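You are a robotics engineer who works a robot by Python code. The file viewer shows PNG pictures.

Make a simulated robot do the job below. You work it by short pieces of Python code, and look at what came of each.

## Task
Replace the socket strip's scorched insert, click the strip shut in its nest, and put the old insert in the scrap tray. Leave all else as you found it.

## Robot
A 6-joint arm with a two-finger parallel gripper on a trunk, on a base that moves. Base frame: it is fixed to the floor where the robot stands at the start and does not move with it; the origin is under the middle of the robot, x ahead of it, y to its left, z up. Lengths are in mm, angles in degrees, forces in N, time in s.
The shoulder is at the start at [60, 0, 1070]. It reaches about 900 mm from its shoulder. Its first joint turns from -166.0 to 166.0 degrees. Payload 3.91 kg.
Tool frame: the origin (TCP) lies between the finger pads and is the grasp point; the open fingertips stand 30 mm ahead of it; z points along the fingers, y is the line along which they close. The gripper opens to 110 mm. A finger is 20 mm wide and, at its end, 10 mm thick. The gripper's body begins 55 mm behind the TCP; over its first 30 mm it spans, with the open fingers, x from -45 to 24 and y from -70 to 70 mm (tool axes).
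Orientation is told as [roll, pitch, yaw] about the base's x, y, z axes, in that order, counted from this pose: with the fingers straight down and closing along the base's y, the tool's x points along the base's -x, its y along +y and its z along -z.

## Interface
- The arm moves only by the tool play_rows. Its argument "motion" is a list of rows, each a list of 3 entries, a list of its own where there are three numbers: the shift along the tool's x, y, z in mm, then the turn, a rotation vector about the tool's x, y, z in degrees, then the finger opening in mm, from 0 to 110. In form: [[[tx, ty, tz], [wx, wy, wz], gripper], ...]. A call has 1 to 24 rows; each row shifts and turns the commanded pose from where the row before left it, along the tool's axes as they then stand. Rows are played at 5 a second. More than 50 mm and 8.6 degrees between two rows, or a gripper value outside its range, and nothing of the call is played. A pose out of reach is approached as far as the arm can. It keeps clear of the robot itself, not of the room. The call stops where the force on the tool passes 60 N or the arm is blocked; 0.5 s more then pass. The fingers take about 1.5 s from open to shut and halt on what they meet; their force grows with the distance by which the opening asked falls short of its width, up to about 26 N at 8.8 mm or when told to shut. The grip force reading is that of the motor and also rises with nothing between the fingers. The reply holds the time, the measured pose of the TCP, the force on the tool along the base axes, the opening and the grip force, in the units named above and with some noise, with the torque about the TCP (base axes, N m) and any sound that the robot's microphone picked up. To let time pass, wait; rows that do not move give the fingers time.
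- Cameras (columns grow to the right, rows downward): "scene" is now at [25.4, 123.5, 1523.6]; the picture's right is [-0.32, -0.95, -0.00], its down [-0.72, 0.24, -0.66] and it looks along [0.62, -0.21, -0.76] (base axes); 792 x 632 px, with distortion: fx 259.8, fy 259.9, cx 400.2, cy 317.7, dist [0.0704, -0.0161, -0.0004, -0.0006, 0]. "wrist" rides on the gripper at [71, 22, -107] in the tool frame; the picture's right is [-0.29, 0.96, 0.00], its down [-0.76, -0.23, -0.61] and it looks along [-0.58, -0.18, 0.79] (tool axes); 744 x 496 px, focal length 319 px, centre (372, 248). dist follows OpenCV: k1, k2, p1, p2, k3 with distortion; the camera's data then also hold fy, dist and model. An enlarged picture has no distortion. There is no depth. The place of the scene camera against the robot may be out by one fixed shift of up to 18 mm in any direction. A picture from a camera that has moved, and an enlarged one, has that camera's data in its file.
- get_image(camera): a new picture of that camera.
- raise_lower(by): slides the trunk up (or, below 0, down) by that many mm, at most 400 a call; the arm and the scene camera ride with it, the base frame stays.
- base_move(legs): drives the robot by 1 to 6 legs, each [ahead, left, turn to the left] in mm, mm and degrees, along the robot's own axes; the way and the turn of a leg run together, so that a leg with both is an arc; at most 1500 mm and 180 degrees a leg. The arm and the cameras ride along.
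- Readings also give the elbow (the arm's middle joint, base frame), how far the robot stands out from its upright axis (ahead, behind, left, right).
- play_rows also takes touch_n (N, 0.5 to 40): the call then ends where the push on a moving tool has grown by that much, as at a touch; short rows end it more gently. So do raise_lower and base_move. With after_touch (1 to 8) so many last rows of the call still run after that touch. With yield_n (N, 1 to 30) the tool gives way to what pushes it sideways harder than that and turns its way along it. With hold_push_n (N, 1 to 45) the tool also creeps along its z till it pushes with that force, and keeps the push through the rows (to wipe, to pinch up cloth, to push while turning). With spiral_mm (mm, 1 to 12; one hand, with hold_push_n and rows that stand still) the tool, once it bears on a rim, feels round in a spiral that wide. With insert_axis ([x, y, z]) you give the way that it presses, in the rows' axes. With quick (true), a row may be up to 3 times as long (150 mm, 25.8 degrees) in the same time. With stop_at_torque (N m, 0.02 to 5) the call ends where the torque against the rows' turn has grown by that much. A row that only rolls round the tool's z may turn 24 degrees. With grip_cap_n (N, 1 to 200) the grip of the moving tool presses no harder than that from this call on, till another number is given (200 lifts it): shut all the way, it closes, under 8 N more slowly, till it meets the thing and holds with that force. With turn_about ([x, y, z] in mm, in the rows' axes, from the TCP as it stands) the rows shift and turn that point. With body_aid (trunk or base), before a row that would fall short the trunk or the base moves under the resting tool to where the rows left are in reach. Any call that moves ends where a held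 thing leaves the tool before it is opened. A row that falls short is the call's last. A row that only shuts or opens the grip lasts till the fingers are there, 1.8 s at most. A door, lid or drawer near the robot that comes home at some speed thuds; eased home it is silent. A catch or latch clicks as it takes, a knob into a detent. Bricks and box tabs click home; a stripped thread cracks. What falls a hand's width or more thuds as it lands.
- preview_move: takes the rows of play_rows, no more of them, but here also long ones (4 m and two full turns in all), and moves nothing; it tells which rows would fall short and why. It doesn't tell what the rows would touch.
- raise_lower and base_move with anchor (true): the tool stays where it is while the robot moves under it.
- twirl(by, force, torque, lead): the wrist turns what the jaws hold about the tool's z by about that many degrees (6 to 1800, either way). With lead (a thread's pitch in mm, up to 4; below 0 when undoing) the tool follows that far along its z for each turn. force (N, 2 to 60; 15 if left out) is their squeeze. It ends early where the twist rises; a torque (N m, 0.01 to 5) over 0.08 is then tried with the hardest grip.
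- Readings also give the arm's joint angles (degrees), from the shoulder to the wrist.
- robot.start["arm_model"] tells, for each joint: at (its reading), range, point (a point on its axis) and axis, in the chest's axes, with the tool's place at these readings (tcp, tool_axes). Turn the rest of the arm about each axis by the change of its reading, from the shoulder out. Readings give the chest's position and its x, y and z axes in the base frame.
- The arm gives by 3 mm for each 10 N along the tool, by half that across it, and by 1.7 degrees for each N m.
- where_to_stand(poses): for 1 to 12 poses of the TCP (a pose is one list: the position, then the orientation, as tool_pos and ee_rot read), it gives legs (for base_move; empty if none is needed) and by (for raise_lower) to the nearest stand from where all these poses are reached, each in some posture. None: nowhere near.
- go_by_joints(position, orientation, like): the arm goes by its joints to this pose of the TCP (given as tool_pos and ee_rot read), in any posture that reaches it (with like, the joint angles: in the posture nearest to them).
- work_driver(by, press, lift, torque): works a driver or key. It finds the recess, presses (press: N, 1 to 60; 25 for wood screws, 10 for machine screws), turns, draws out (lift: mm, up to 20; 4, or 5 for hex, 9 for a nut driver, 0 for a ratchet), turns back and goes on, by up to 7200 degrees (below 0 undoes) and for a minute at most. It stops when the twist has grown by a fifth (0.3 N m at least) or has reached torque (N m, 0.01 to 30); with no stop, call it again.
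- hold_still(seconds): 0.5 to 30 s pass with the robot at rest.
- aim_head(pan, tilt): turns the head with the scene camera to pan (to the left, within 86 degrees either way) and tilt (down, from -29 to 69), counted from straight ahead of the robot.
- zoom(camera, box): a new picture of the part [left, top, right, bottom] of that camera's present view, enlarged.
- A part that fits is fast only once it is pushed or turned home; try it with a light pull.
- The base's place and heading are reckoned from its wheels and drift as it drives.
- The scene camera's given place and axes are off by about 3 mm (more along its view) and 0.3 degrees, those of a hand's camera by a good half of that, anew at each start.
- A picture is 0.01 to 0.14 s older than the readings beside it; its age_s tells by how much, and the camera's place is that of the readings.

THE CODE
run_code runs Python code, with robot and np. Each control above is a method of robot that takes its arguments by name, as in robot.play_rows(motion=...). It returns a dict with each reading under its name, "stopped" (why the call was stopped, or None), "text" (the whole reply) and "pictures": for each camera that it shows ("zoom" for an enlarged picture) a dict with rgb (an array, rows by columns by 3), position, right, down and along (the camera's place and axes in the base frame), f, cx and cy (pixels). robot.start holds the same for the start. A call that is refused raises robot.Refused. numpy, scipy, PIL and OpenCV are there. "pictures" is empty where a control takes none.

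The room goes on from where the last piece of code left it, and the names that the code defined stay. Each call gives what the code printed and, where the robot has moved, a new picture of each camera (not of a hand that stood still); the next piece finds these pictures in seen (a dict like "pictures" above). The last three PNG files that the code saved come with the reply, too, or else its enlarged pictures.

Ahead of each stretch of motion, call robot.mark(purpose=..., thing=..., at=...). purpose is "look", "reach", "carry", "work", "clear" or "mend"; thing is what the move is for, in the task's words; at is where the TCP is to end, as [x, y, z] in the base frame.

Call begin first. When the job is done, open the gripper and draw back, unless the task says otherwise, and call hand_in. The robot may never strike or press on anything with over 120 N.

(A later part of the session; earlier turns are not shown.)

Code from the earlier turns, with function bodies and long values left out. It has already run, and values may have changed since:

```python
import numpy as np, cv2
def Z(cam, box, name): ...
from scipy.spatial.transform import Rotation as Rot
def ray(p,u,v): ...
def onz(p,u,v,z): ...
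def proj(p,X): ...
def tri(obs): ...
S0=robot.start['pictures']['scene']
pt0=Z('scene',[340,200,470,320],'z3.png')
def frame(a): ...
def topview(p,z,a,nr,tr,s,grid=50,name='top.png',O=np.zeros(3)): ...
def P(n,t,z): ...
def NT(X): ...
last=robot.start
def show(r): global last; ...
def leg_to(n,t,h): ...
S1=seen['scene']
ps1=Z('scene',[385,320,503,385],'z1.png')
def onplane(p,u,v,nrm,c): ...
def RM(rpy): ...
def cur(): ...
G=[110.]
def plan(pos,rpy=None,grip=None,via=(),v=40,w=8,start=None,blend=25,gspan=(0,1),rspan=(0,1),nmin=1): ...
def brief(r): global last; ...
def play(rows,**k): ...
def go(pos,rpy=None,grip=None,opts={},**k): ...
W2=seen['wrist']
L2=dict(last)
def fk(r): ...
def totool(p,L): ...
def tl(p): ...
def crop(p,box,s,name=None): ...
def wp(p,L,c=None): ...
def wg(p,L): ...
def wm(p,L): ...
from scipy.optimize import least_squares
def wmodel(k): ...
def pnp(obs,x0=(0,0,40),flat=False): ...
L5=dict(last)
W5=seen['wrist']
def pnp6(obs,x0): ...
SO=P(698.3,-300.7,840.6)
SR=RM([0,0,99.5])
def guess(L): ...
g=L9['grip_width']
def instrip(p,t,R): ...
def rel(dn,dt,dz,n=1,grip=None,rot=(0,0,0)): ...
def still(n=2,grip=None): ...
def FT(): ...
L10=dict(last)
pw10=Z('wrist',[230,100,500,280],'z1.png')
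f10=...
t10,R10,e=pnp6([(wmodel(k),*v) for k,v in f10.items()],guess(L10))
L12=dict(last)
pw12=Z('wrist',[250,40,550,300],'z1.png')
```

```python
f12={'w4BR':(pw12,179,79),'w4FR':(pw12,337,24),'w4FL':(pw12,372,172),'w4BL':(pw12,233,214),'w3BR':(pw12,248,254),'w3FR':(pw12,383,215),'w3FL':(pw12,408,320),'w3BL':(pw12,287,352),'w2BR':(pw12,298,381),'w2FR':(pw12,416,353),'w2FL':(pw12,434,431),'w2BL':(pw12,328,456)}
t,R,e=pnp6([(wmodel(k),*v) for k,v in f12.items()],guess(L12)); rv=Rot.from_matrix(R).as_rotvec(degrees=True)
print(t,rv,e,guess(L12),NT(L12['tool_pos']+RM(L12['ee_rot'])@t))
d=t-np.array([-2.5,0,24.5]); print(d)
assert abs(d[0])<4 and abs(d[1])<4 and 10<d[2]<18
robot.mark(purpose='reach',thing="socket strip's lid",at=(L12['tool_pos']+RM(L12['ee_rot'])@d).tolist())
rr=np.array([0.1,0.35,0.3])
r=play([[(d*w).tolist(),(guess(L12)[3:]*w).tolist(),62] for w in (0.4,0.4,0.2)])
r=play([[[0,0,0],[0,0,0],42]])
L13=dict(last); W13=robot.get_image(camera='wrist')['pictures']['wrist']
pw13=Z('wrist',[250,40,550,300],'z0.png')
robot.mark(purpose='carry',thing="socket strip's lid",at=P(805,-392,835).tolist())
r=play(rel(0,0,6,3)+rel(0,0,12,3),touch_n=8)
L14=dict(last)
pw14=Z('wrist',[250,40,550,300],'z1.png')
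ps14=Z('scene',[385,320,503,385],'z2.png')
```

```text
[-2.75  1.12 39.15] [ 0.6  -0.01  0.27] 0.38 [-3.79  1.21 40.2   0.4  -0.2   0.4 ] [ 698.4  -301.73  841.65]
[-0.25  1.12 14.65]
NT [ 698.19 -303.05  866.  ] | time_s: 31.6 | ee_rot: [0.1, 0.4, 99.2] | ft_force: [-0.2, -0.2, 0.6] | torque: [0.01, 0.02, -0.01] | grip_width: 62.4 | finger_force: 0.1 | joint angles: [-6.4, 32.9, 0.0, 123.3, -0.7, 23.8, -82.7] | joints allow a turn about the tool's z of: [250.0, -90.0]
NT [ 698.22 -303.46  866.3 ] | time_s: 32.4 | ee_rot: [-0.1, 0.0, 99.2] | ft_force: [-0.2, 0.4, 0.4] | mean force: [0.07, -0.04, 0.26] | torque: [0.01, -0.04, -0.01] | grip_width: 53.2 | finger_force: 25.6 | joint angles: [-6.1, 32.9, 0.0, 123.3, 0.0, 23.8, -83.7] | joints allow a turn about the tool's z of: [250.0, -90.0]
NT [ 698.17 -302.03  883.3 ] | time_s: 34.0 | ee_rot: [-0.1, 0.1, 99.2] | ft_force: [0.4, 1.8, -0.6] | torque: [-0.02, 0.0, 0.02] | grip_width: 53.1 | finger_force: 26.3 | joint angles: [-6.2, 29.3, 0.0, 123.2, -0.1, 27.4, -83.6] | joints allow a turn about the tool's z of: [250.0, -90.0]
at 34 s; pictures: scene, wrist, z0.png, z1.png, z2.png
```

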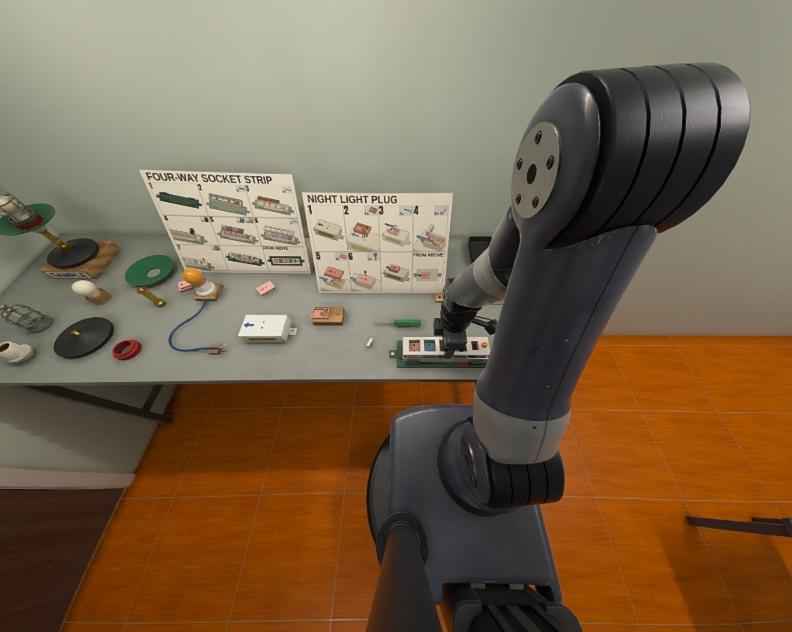

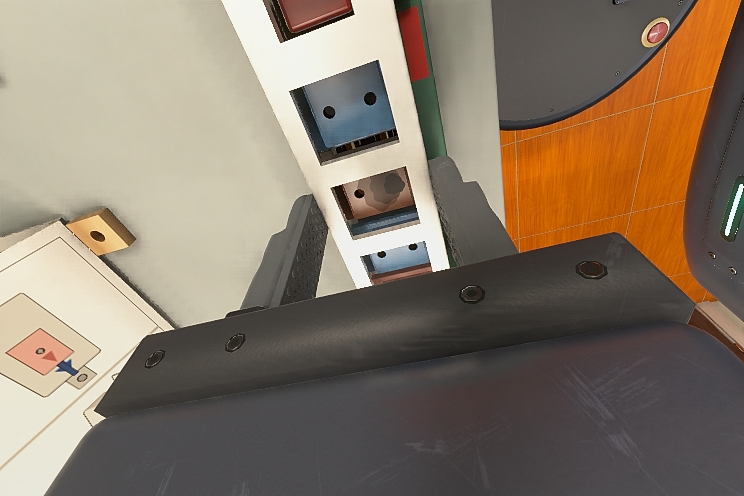

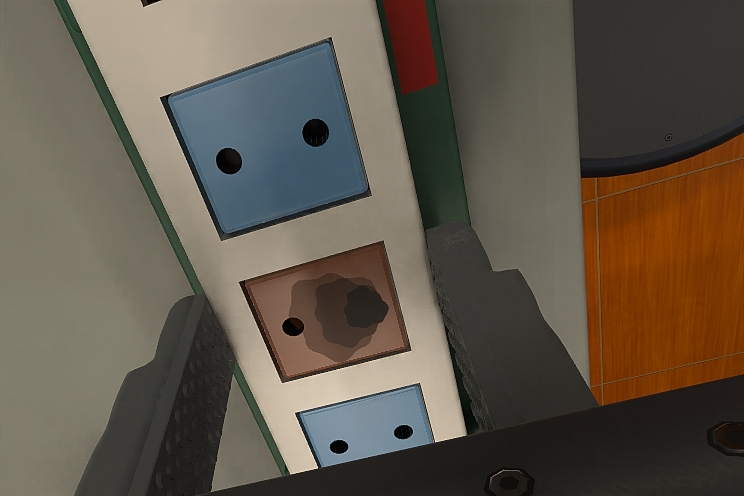

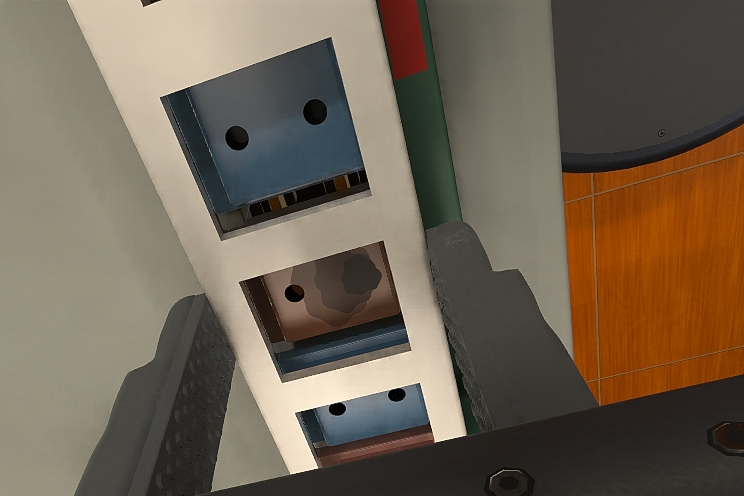

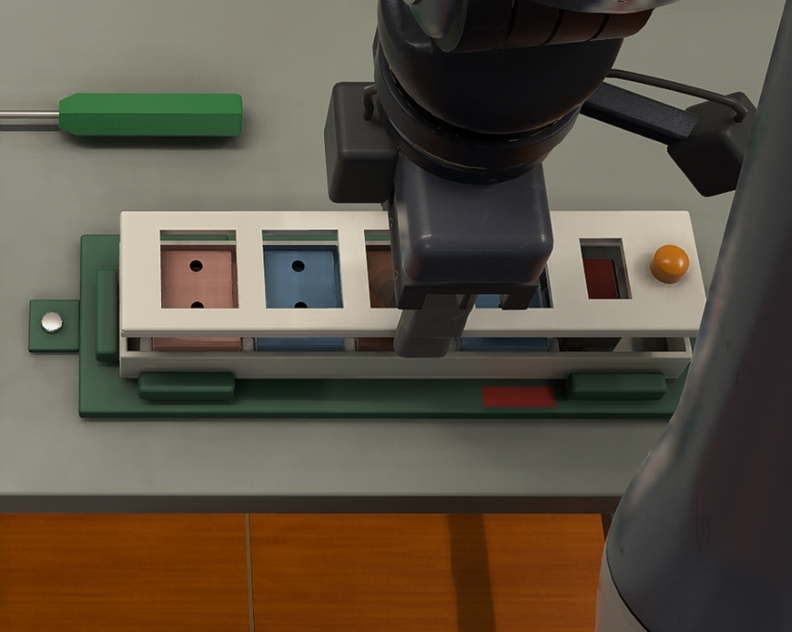

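```python
obs=[((-115.8,-26.7,0),118,232),((-115.8,26.7,0),118,349),((118.5,26.7,0),694,349),((118.5,-26.7,0),673,232),((-84,-9.5,-2),194,265),((-84,9.5,-2),195,307),((42,-9.5,-2),496,265),((42,9.5,-2),501,307)]
def res(d):
    q=dict(ps1); q['position']=ps1['position']+d
    return np.concatenate([proj(q,SO+SR@np.array(M))[0]-[u,v] for M,u,v in obs])
s=least_squares(res,np.zeros(3)); DS=s.x; print(NT(DS),s.fun)
def sc(p):
    q=dict(p); q['position']=p['position']+DS; return q
# table height from the bolt tab's corner and the wooden block
q=instrip(pw10,t10,R10)
print('tab top', NT(tri([(sc(ps1),27,351),(wp(pw10,L10),707,53)])[0]), NT(tri([(sc(ps1),29,300),(wp(pw10,L10),717,181)])[0]))
print('board corner',NT(tri([(sc(S1),444,293),(wp(W2,L2),129,166),(wp(W5,L5),31,230)])[0]))
topview(sc(crop(S1,(290,180,570,400),4)),804,9.9,(600,1250),(-650,-50),1.5,name='t1.png')
# board's top right corner and tray rim from two scene views
print('board top R',NT(tri([(sc(S0),375,186),(sc(S1),453,193)])[0]),'board bottom R',NT(tri([(sc(pt0),337,312),(sc(S1),444,293)])[0]))
print('tray rim',NT(tri([(sc(pt0),380,177),(sc(S1),471.5,258)])[0]))
```

```text
[ 8.13  3.1  -5.82] [-0.67 -0.56  0.07 -0.2   0.28 -0.97 -1.37 -1.29 -0.05  1.04  0.27  0.86
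  0.44  0.65  0.97  0.45]
tab top [ 679.48 -145.93  822.7 ] [ 720.59 -144.57  784.13]
board corner [ 918.89 -326.97  803.34]
board top R [1107.86 -336.37 1040.45] board bottom R [ 940.75 -332.42  778.96]
tray rim [1070.66 -442.56  810.5 ]
at 34 s; pictures: t1.png
```

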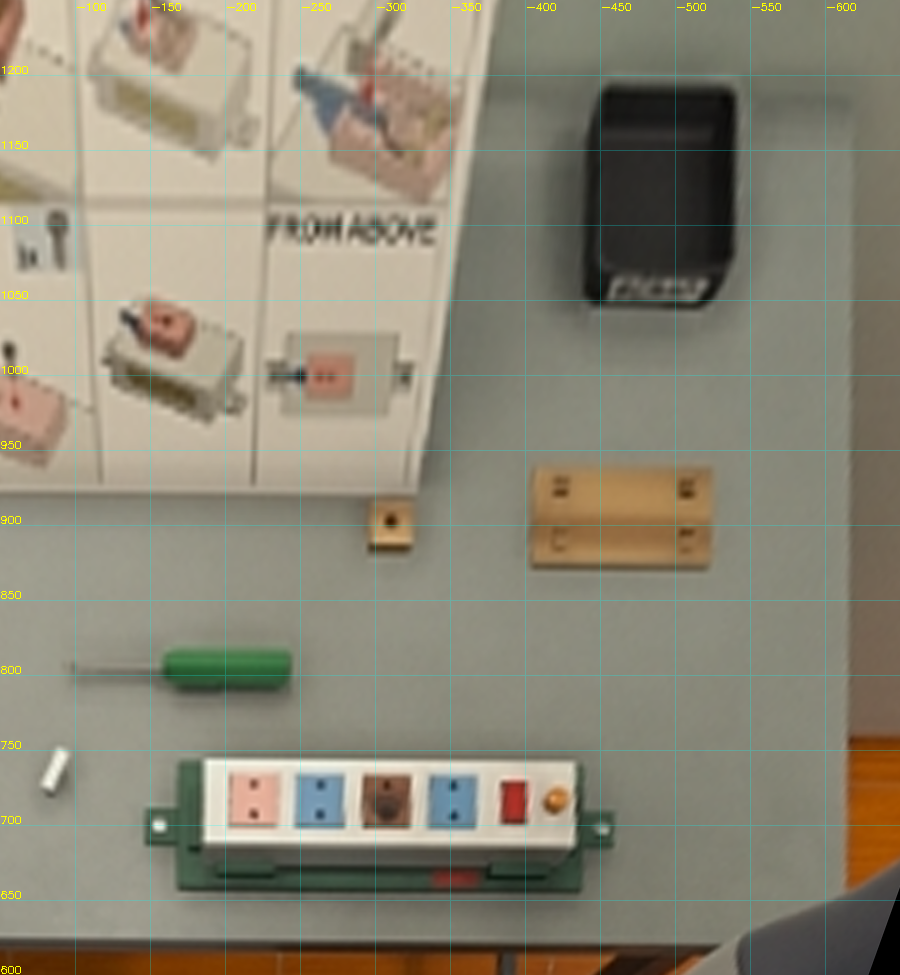

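```python
robot.mark(purpose='carry',thing="socket strip's lid",at=P(803,-392,836).tolist())
r=go(P(803,-392,845),[0,0,99.5],via=[P(698.2,-302,900),P(803,-392,897)],v=28)
r=play(rel(0,0,-13,9),touch_n=2.5); FT()
L15=dict(last)
pw15=Z('wrist',[250,40,550,300],'z1.png')
ps15=Z('scene',[405,285,523,375],'z2.png')
```

```text
NT [ 803.47 -391.98  845.9 ] | time_s: 36.3 | ee_rot: [-0.1, 0.0, 99.2] | ft_force: [0.0, -0.9, -0.2] | torque: [0.02, 0.0, 0.04] | grip_width: 53.1 | finger_force: 25.8 | joint angles: [8.7, 44.3, 0.0, 103.0, 0.0, 32.6, -98.5] | joints allow a turn about the tool's z of: [270.0, -70.0]
NT [ 803.61 -393.52  833.9 ] | time_s: 38.4 | ee_rot: [-0.1, 0.0, 99.2] | ft_force: [0.6, 0.0, -0.7] | torque: [0.0, -0.02, 0.01] | grip_width: 53.1 | finger_force: 25.5 | joint angles: [8.7, 46.3, 0.0, 102.9, 0.0, 30.8, -98.5] | joints allow a turn about the tool's z of: [270.0, -70.0]
   F(nt) [ 0.59 -0.1  -0.7 ] M(nt) [-0.   -0.02  0.01]
at 38 s; pictures: scene, wrist, z1.png, z2.png
```

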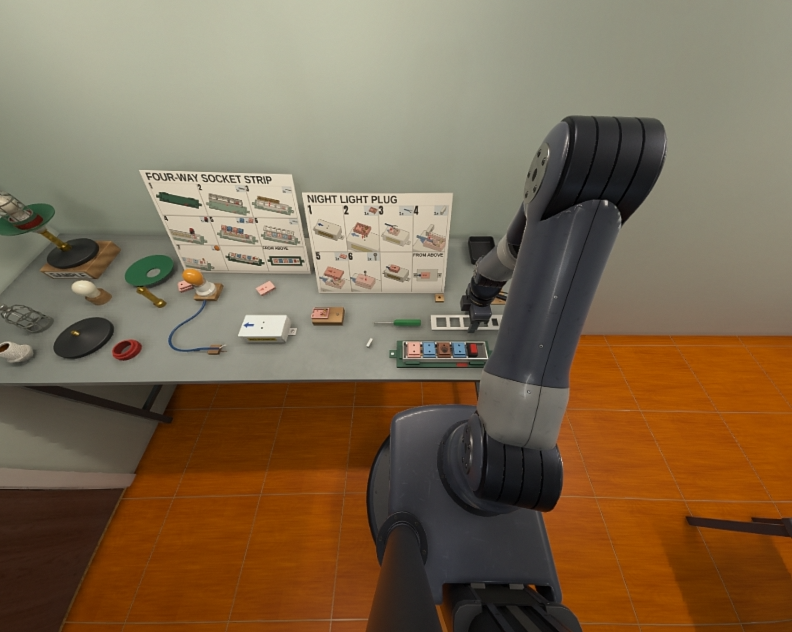

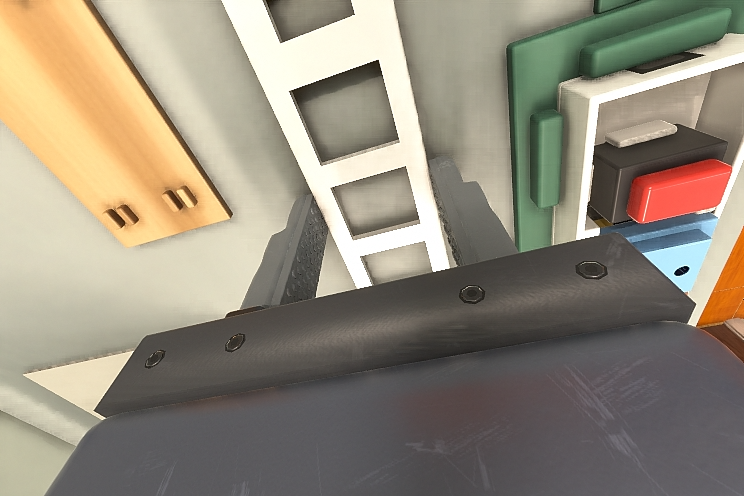

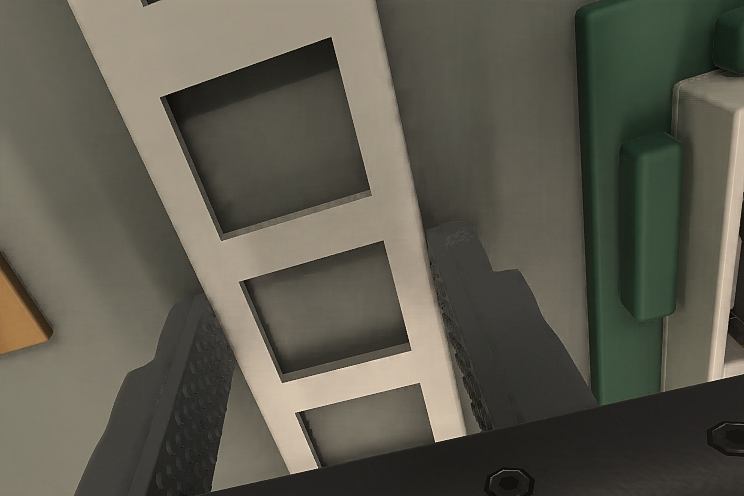

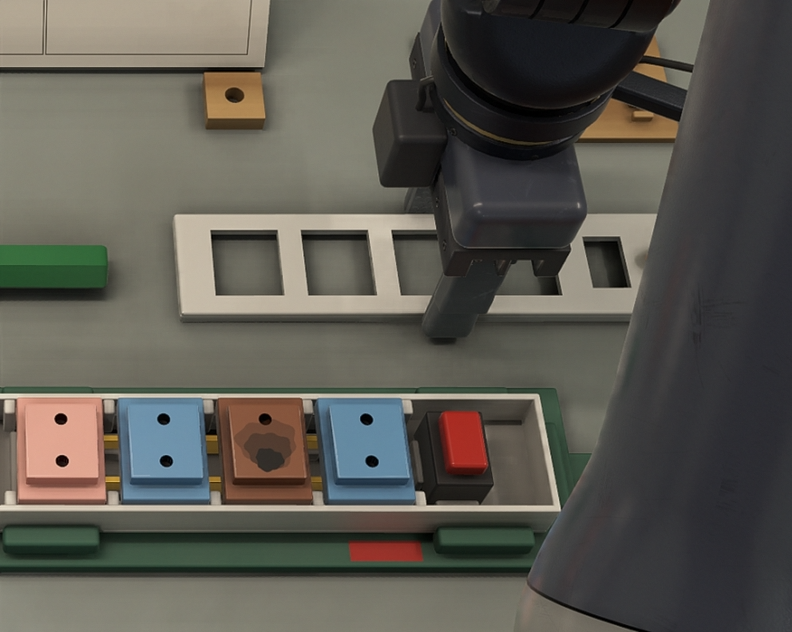

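```python
W15=seen['wrist']
r=play(rel(0,0,-6,5),touch_n=2.5); FT()
L16=dict(last)
ps16=Z('scene',[415,330,475,370],'z2.png')
```

```text
NT [ 803.53 -392.8   832.6 ] | time_s: 39.5 | ee_rot: [-0.1, 0.0, 99.2] | ft_force: [-1.0, -0.7, 0.9] | torque: [-0.22, -0.02, -0.04] | grip_width: 53.1 | finger_force: 26.1 | joint angles: [8.7, 46.4, 0.0, 102.8, 0.1, 30.7, -98.6] | joints allow a turn about the tool's z of: [270.0, -70.0] | stopped in row 3: the force on the tool changed by as much as was asked; the commanded pose now lies on the row's line, as far along as the tool got
STOPPED stopped in row 3: the force on the tool changed by as much as was asked; the commanded pose now lies on the row's line, as far along as the tool got
   F(nt) [-1.11 -0.52  0.9 ] M(nt) [-0.22  0.02 -0.04]
at 39 s; pictures: scene, wrist, z2.png
```

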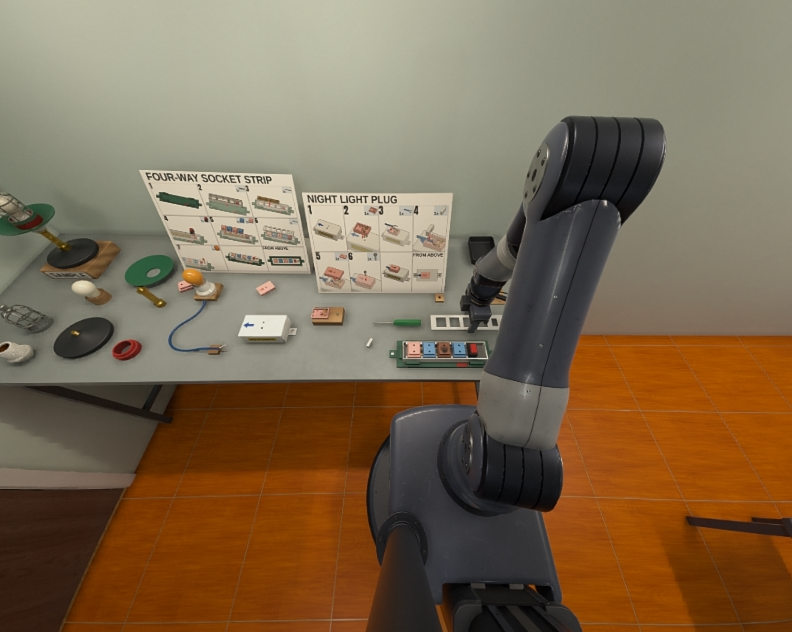

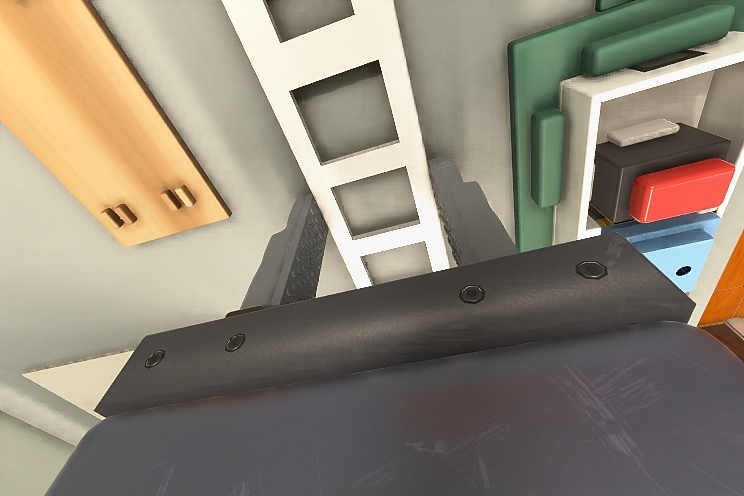

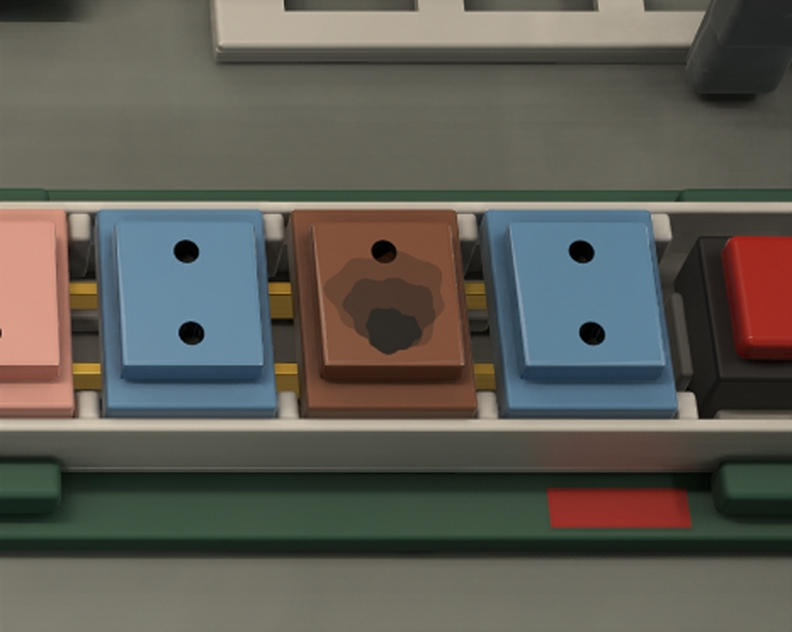

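```python
robot.mark(purpose='clear',thing="socket strip's lid",at=P(803,-392,890).tolist())
r=play([[[0,0,0],[0,0,0],64]])
robot.mark(purpose='reach',thing="scorched insert",at=P(698.3,-301.3,867).tolist())
r=go(P(698.3,-301.3,882),[0,0,99.5],45,via=[P(803.5,-392.8,900),P(698.3,-301.3,904)],v=30,gspan=(0.3,0.8))
L17=dict(last)
pw17=Z('wrist',[280,110,490,290],'z1.png')
ps17=Z('scene',[405,285,523,375],'z2.png')
```

```text
NT [ 803.74 -393.34  832.4 ] | time_s: 40.1 | ee_rot: [0.0, 0.0, 99.2] | ft_force: [0.4, 0.0, 0.3] | mean force: [-0.3, 0.18, -0.09] | torque: [0.0, 0.05, 0.01] | grip_width: 64.2 | finger_force: 0.0 | joint angles: [8.8, 46.4, 0.0, 102.7, 0.1, 30.8, -98.7] | joints allow a turn about the tool's z of: [270.0, -70.0]
NT [ 695.64 -302.    882.6 ] | time_s: 42.2 | ee_rot: [-0.2, -0.3, 99.5] | ft_force: [0.0, -0.6, -0.4] | torque: [0.02, -0.01, -0.03] | grip_width: 45.4 | finger_force: 0.0 | joint angles: [-6.2, 29.4, 0.0, 123.7, 0.5, 26.6, -84.4] | joints allow a turn about the tool's z of: [250.0, -90.0]
at 42 s; pictures: scene, wrist, z1.png, z2.png
```

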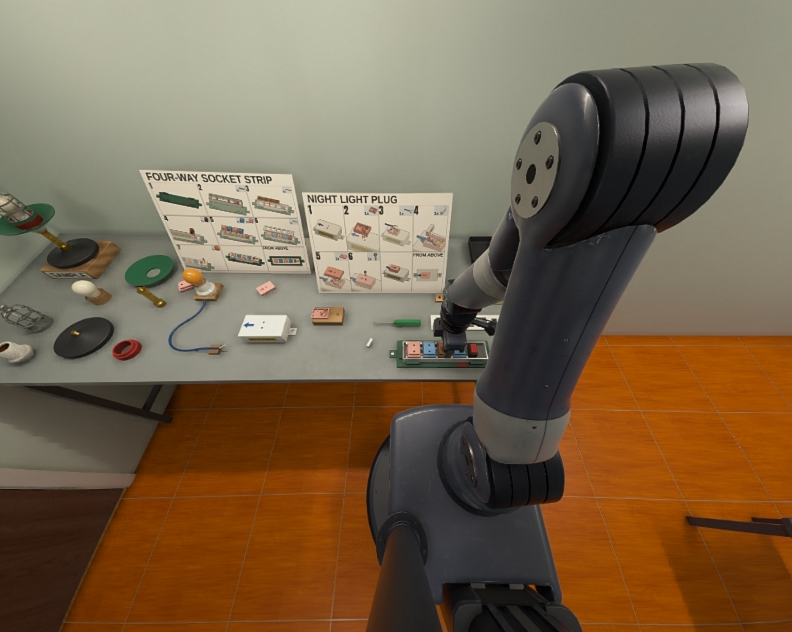

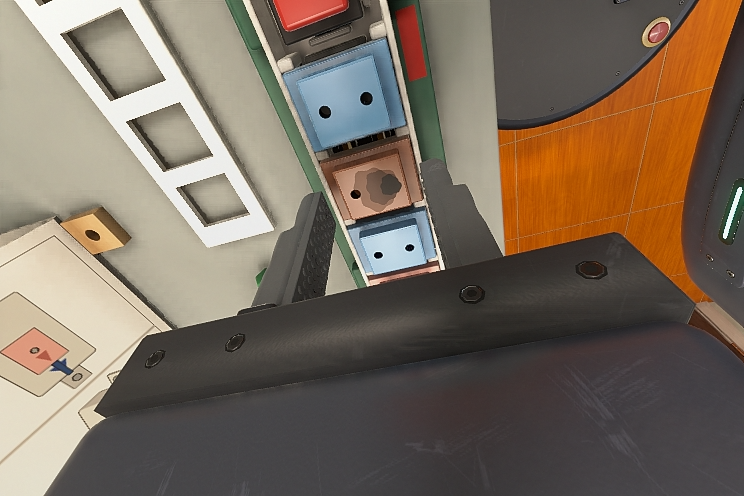

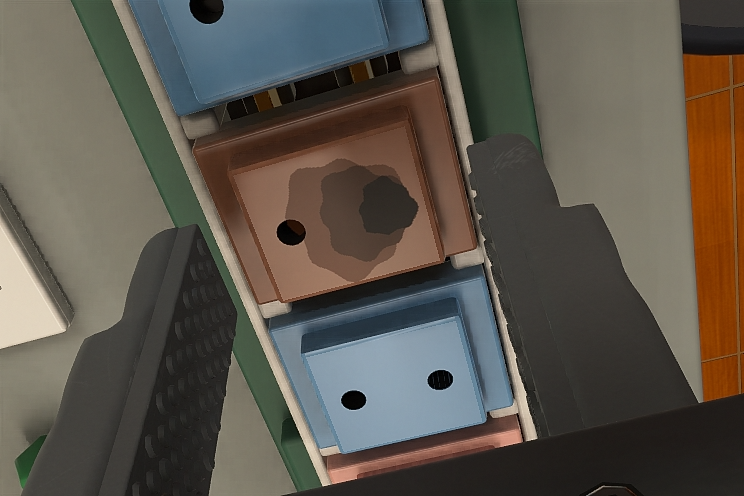

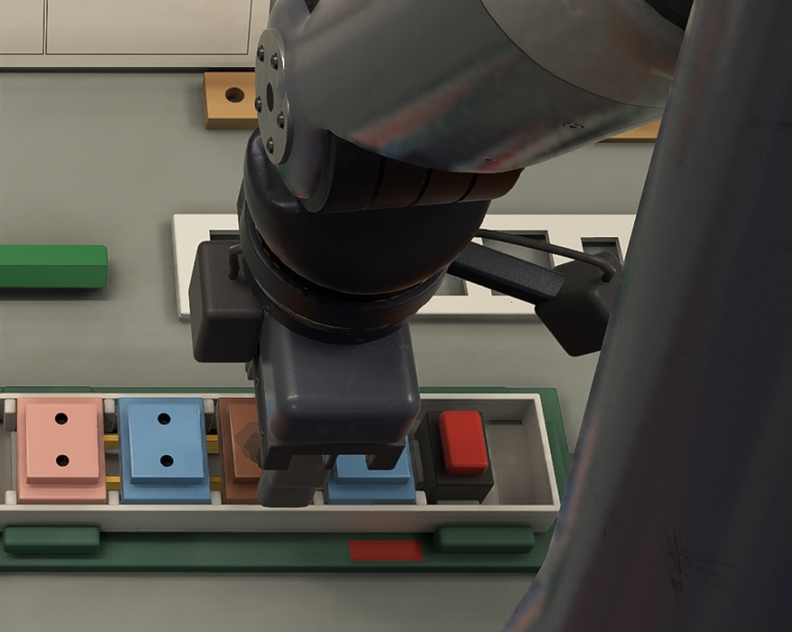

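```python
W17=seen['wrist']
pw17b=Z('wrist',[250,40,550,300],'z1.png')
def hole(p,u,v,r=26):
    u0,v0=int(round(u)),int(round(v)); l,tp=max(u0-r,0),max(v0-r,0)
    im=p['rgb'][tp:v0+r,l:u0+r].astype(float).max(2)
    th=(np.percentile(im,3)+np.percentile(im,70))/2
    m=(im<th).astype(np.uint8)
    cs,_=cv2.findContours(m,cv2.RETR_EXTERNAL,cv2.CHAIN_APPROX_NONE)
    cs=[c for c in cs if len(c)>12]
    c=min(cs,key=lambda c:np.linalg.norm(c[:,0].mean(0)-[u-l,v-tp]))
    (x,y),ax,an=cv2.fitEllipse(cv2.convexHull(c) if len(cv2.convexHull(c))>=5 else c)
    return l+x,tp+y
def hmodel(i,s): return np.array([(i-3)*42,9.57*s,-2.])
def holes_obs(p,L,which,x0=None):
    x0=guess(L) if x0 is None else x0; Rr=Rot.from_rotvec(x0[3:],degrees=True).as_matrix(); out=[]
    for i,s in which:
        uv=proj(tl(p),Rr@hmodel(i,s)+x0[:3])[0]; out.append((hmodel(i,s),p,*hole(p,*uv)))
    return out
def pnp4(obs,L,x0=None):
    # level thing: position and yaw only
    Rc=RM(L['ee_rot'])
    def res(x):
        Rr=Rc.T@RM([0,0,x[3]])
        return np.concatenate([proj(tl(p),Rr@np.array(M,float)+x[:3])[0]-[u,v] for M,p,u,v in obs])
    s=least_squares(res,np.r_[guess(L)[:3],99.5] if x0 is None else x0)
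    return s.x[:3],Rc.T@RM([0,0,s.x[3]]),s.x[3],np.sqrt(np.mean(s.fun**2)).round(2)
ob=holes_obs(pw17b,L17,[(4,1),(4,-1),(3,-1),(2,1),(2,-1)])
print([np.round(o[2:],1) for o in ob])
t17,R17,yaw,e=pnp4(ob,L17); print(t17,yaw,e,NT(L17['tool_pos']+RM(L17['ee_rot'])@t17))
q=instrip(pw17,t17,R17)
print('boss',[onz(q,*uv,-2) for uv in [(231,172),(411,119),(445,260),(283,303)]])
for z in (4,5,6): print('flange',[onz(q,*uv,z) for uv in [(193,152),(439,78),(477,248),(259,304)]])
print('boss foot',onplane(q,456,298,np.array([1,0,0]),-27),onplane(q,460,312,np.array([1,0,0]),-27))
# what the holes looked like with the lid seated in the hand
ob=holes_obs(pw13,L13,[(4,1),(4,-1),(3,-1),(2,1),(2,-1)]); print(pnp4(ob,L13)[::2])
for pos,rpy in [(P(1095,-480,865),[0,-15,9.9]),(P(1095,-480,860),[0,-5,9.9]),(P(1095,-480,855),[0,0,9.9])]:
    p0,Rc=cur(); row=[[(Rc.T@(pos-p0)).tolist(),Rot.from_matrix(Rc.T@RM(rpy)).as_rotvec(degrees=True).tolist(),45]]
    print(robot.preview_move(motion=row)['text'])
```

```text
[array([307.4, 111.4]), array([228.4, 137.2]), array([287., 294.]), array([390.3, 396.1]), array([330.2, 410.2])]
[-1.47 -1.37 42.26] 99.43443370636525 0.19 [ 697.17 -300.31  840.36]
boss [array([ 14.4 , -15.85,  -2.  ]), array([14.59, 17.21, -2.  ]), array([-14.17,  16.8 ,  -2.  ]), array([-14.46, -15.95,  -2.  ])]
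flange [array([ 17.68, -22.63,   4.  ]), array([17.92, 23.43,  4.  ]), array([-16.9 ,  23.21,   4.  ]), array([-16.83, -22.3 ,   4.  ])]
flange [array([ 17.32, -22.92,   5.  ]), array([17.56, 23.44,  5.  ]), array([-17.49,  23.22,   5.  ]), array([-17.42, -22.59,   5.  ])]
flange [array([ 16.96, -23.21,   6.  ]), array([17.2 , 23.45,  6.  ]), array([-18.07,  23.23,   6.  ]), array([-18.01, -22.88,   6.  ])]
boss foot [-27.    16.83   3.86] [-27.    17.07  -1.44]
(array([-2.59,  0.37, 26.4 ]), np.float64(99.38221585235938))
every row is in reach
every row is in reach
every row is in reach
at 42 s; pictures: scene, wrist, z1.png
```

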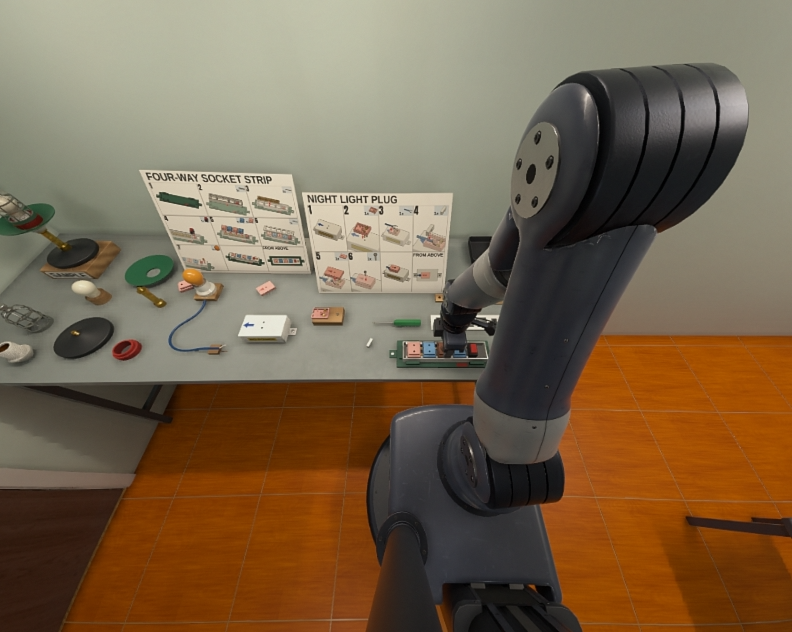

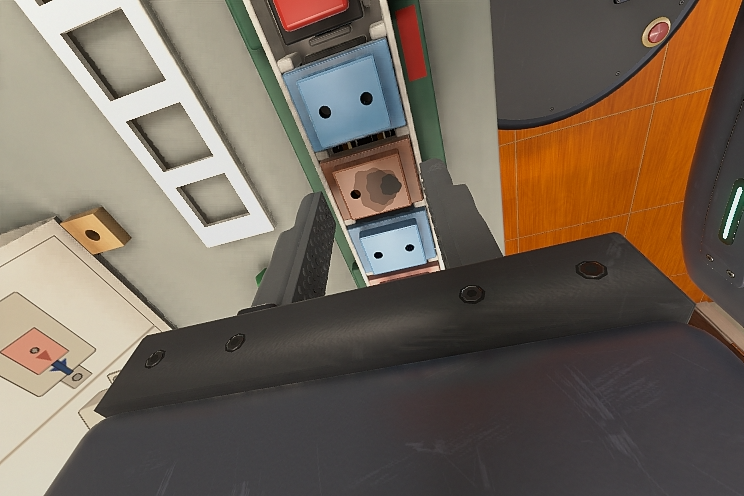

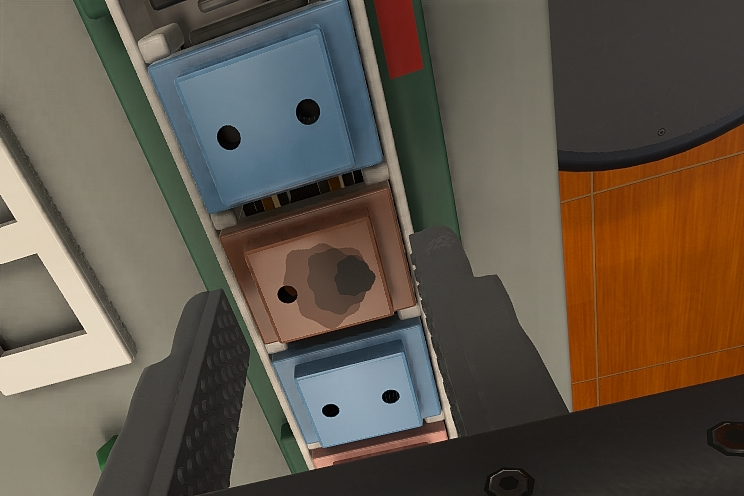

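```python
d=t17+np.array([0,0.3,-27])
robot.mark(purpose='reach',thing="scorched insert",at=(L17['tool_pos']+RM(L17['ee_rot'])@d).tolist())
r=play([[(d*w).tolist(),[0,0,0],45] for w in (0.4,0.4,0.2)])
r=play([[[0,0,0],[0,0,0],23]])
L18=dict(last)
pw18=Z('wrist',[250,40,550,300],'z0.png')
robot.mark(purpose='carry',thing="scorched insert",at=P(1095,-480,855).tolist())
r=play(rel(0,0,6,4),touch_n=10); FT()
L19=dict(last)
pw19=Z('wrist',[250,40,550,300],'z1.png')
ps19=Z('scene',[385,320,503,385],'z2.png')
```

```text
NT [ 696.93 -300.4   866.8 ] | time_s: 43.1 | ee_rot: [-0.2, -0.2, 99.7] | ft_force: [-0.3, -0.4, -0.3] | torque: [0.03, 0.03, -0.04] | grip_width: 45.4 | finger_force: 0.1 | joint angles: [-6.6, 32.7, 0.0, 123.5, 0.6, 23.5, -84.0] | joints allow a turn about the tool's z of: [250.0, -90.0]
NT [ 697.11 -301.14  867.9 ] | time_s: 43.9 | ee_rot: [-0.2, -0.2, 99.7] | ft_force: [0.2, 0.4, -0.1] | mean force: [0.21, 0.08, 0.25] | torque: [0.0, -0.01, 0.02] | grip_width: 33.1 | finger_force: 24.0 | joint angles: [-6.5, 32.6, 0.0, 123.5, 0.5, 23.7, -84.1] | joints allow a turn about the tool's z of: [250.0, -90.0]
NT [ 696.63 -300.95  874.4 ] | time_s: 45.2 | ee_rot: [-0.2, -0.2, 99.7] | ft_force: [-0.4, 0.9, 0.3] | torque: [0.01, -0.04, -0.01] | grip_width: 33.1 | finger_force: 24.5 | joint angles: [-6.5, 31.4, 0.0, 123.5, 0.5, 24.9, -84.1] | joints allow a turn about the tool's z of: [250.0, -90.0]
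   F(nt) [-0.24  0.96  0.3 ] M(nt) [ 0.   -0.04 -0.01]
at 45 s; pictures: scene, wrist, z0.png, z1.png, z2.png
```

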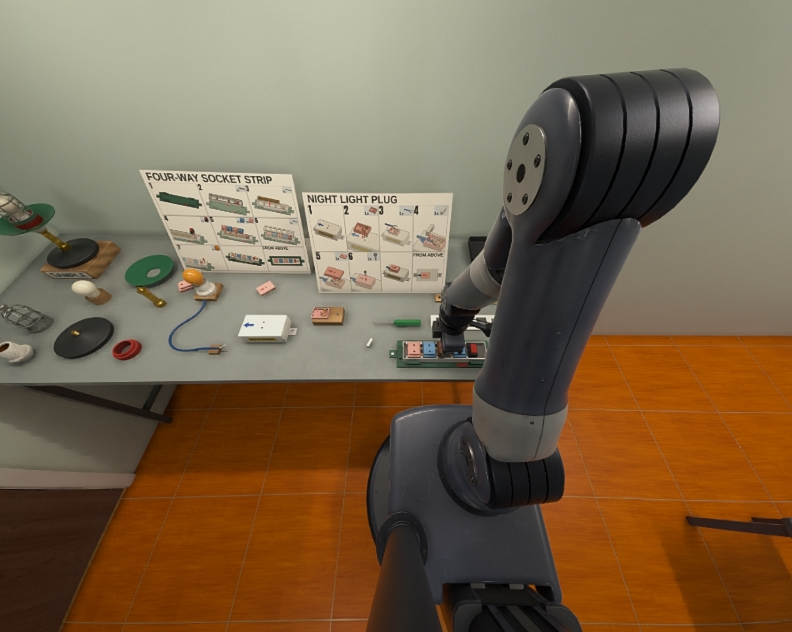

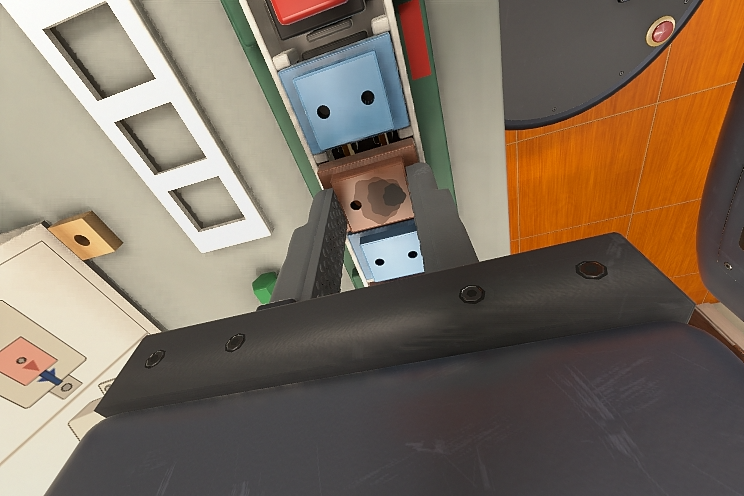

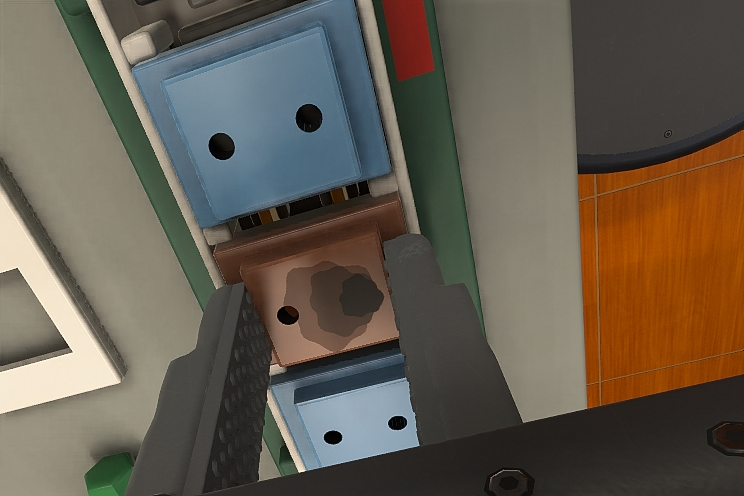

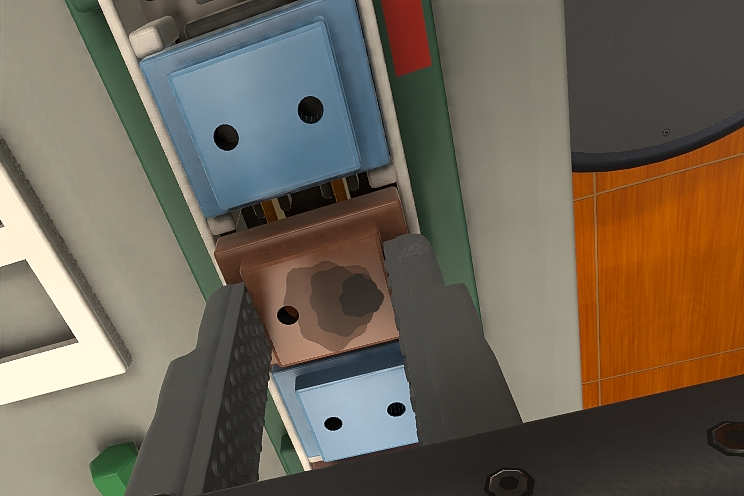

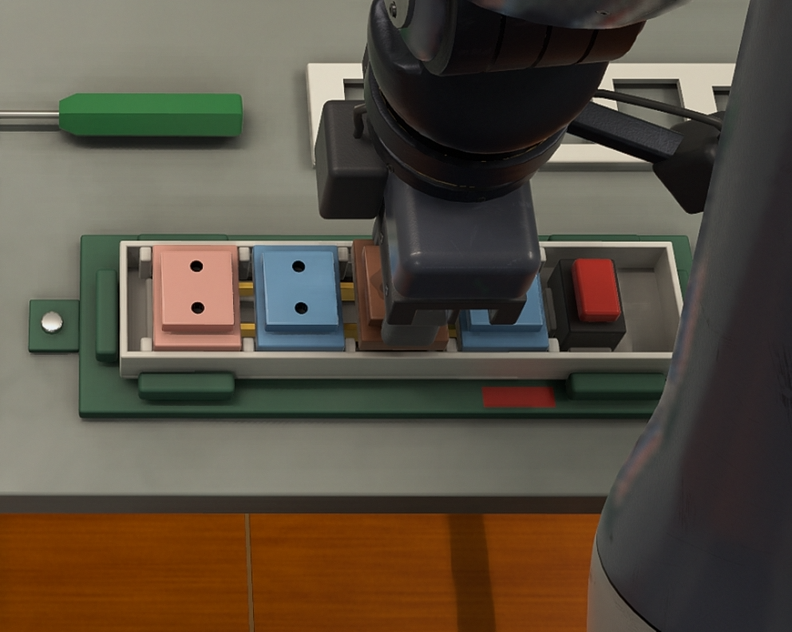

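```python
rows=plan(P(1094,-481,888),[0,0,99.5],via=[P(696.7,-301,925),P(900,-450,930),P(1090,-481,915)],v=40,blend=30)
print(len(rows),[np.round(x[0],1).tolist() for x in rows[:3]],robot.preview_move(motion=rows)['text'])
r=play(rows)
L20=dict(last)
pw20=Z('wrist',[200,40,560,280],'z1.png')
ps20=Z('scene',[395,325,485,380],'z2.png')
```

```text
15 [[-0.0, -0.1, -13.4], [2.6, -3.9, -27.8], [20.8, -28.7, -10.1]] every row is in reach
NT [1096.19 -478.29  887.6 ] | time_s: 49.1 | ee_rot: [-0.1, 0.2, 99.7] | ft_force: [0.5, -0.4, -0.2] | torque: [-0.01, 0.01, 0.0] | grip_width: 33.1 | finger_force: 24.5 | joint angles: [11.8, 83.5, 0.0, 9.4, -0.1, 86.9, -102.0] | joints allow a turn about the tool's z of: [270.0, -70.0]
at 49 s; pictures: scene, wrist, z1.png, z2.png
```

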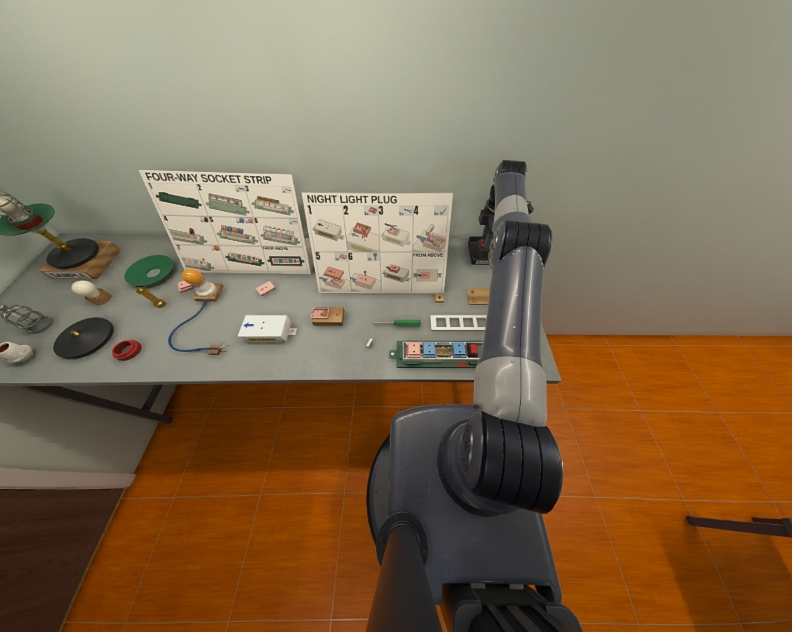

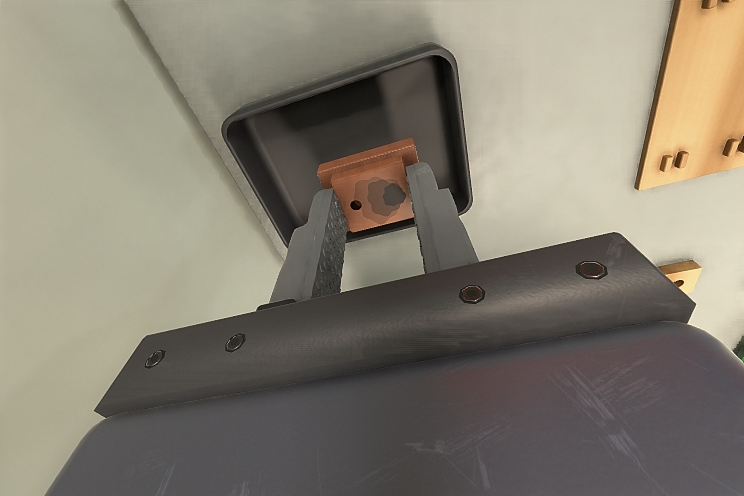

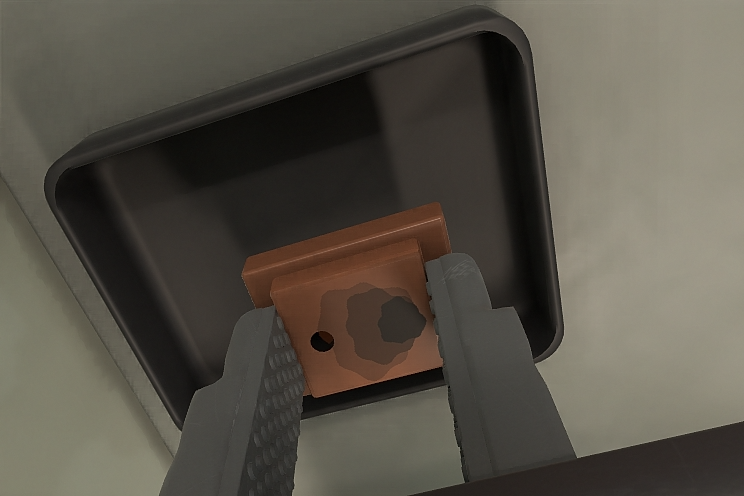

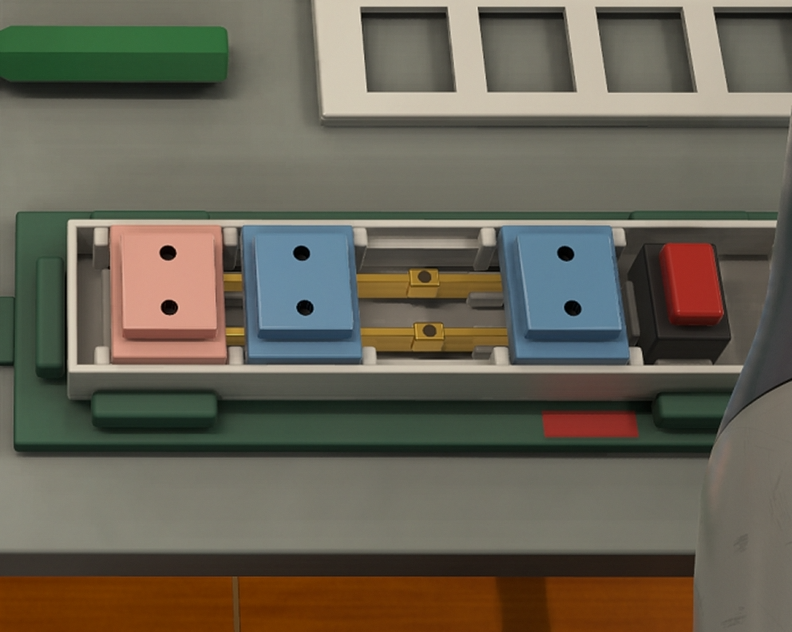

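```python
c=np.array([NT(onz(wp(pw20,L20),*uv,826)) for uv in [(55,180),(505,35),(550,345),(185,420)]]); print(c)
assert c[1:3,0].max()<1062 and c[:2,1].max()<-503 and c[2,1]>-455
r=play(rel(0,-2,-34,3))
r=play(rel(0,0,-15,8),touch_n=2.5); FT()
```

```text
[[1162.48 -522.47  826.  ]
 [1050.04 -520.67  826.  ]
 [1050.16 -438.77  826.  ]
 [1164.41 -445.22  826.  ]]
NT [1095.02 -480.93  852.7 ] | time_s: 50.2 | ee_rot: [0.0, 0.1, 99.6] | ft_force: [1.1, -0.2, -0.2] | torque: [-0.02, 0.01, 0.01] | grip_width: 33.1 | finger_force: 25.2 | joint angles: [12.0, 86.0, 0.0, 10.3, -0.1, 83.6, -102.2] | joints allow a turn about the tool's z of: [270.0, -70.0]
NT [1096.01 -479.88  845.6 ] | time_s: 51.9 | ee_rot: [0.0, 0.1, 99.6] | ft_force: [0.7, 0.6, 0.3] | torque: [-0.03, 0.01, 0.0] | grip_width: 33.1 | finger_force: 25.2 | joint angles: [12.0, 86.6, 0.0, 10.0, -0.1, 83.2, -102.2] | joints allow a turn about the tool's z of: [270.0, -70.0] | stopped in row 6: the force on the tool changed by as much as was asked; the commanded pose now lies on the row's line, as far along as the tool got
STOPPED stopped in row 6: the force on the tool changed by as much as was asked; the commanded pose now lies on the row's line, as far along as the tool got
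   F(nt) [0.79 0.47 0.3 ] M(nt) [-0.03  0.02  0.  ]
at 52 s; pictures: scene, wrist
```

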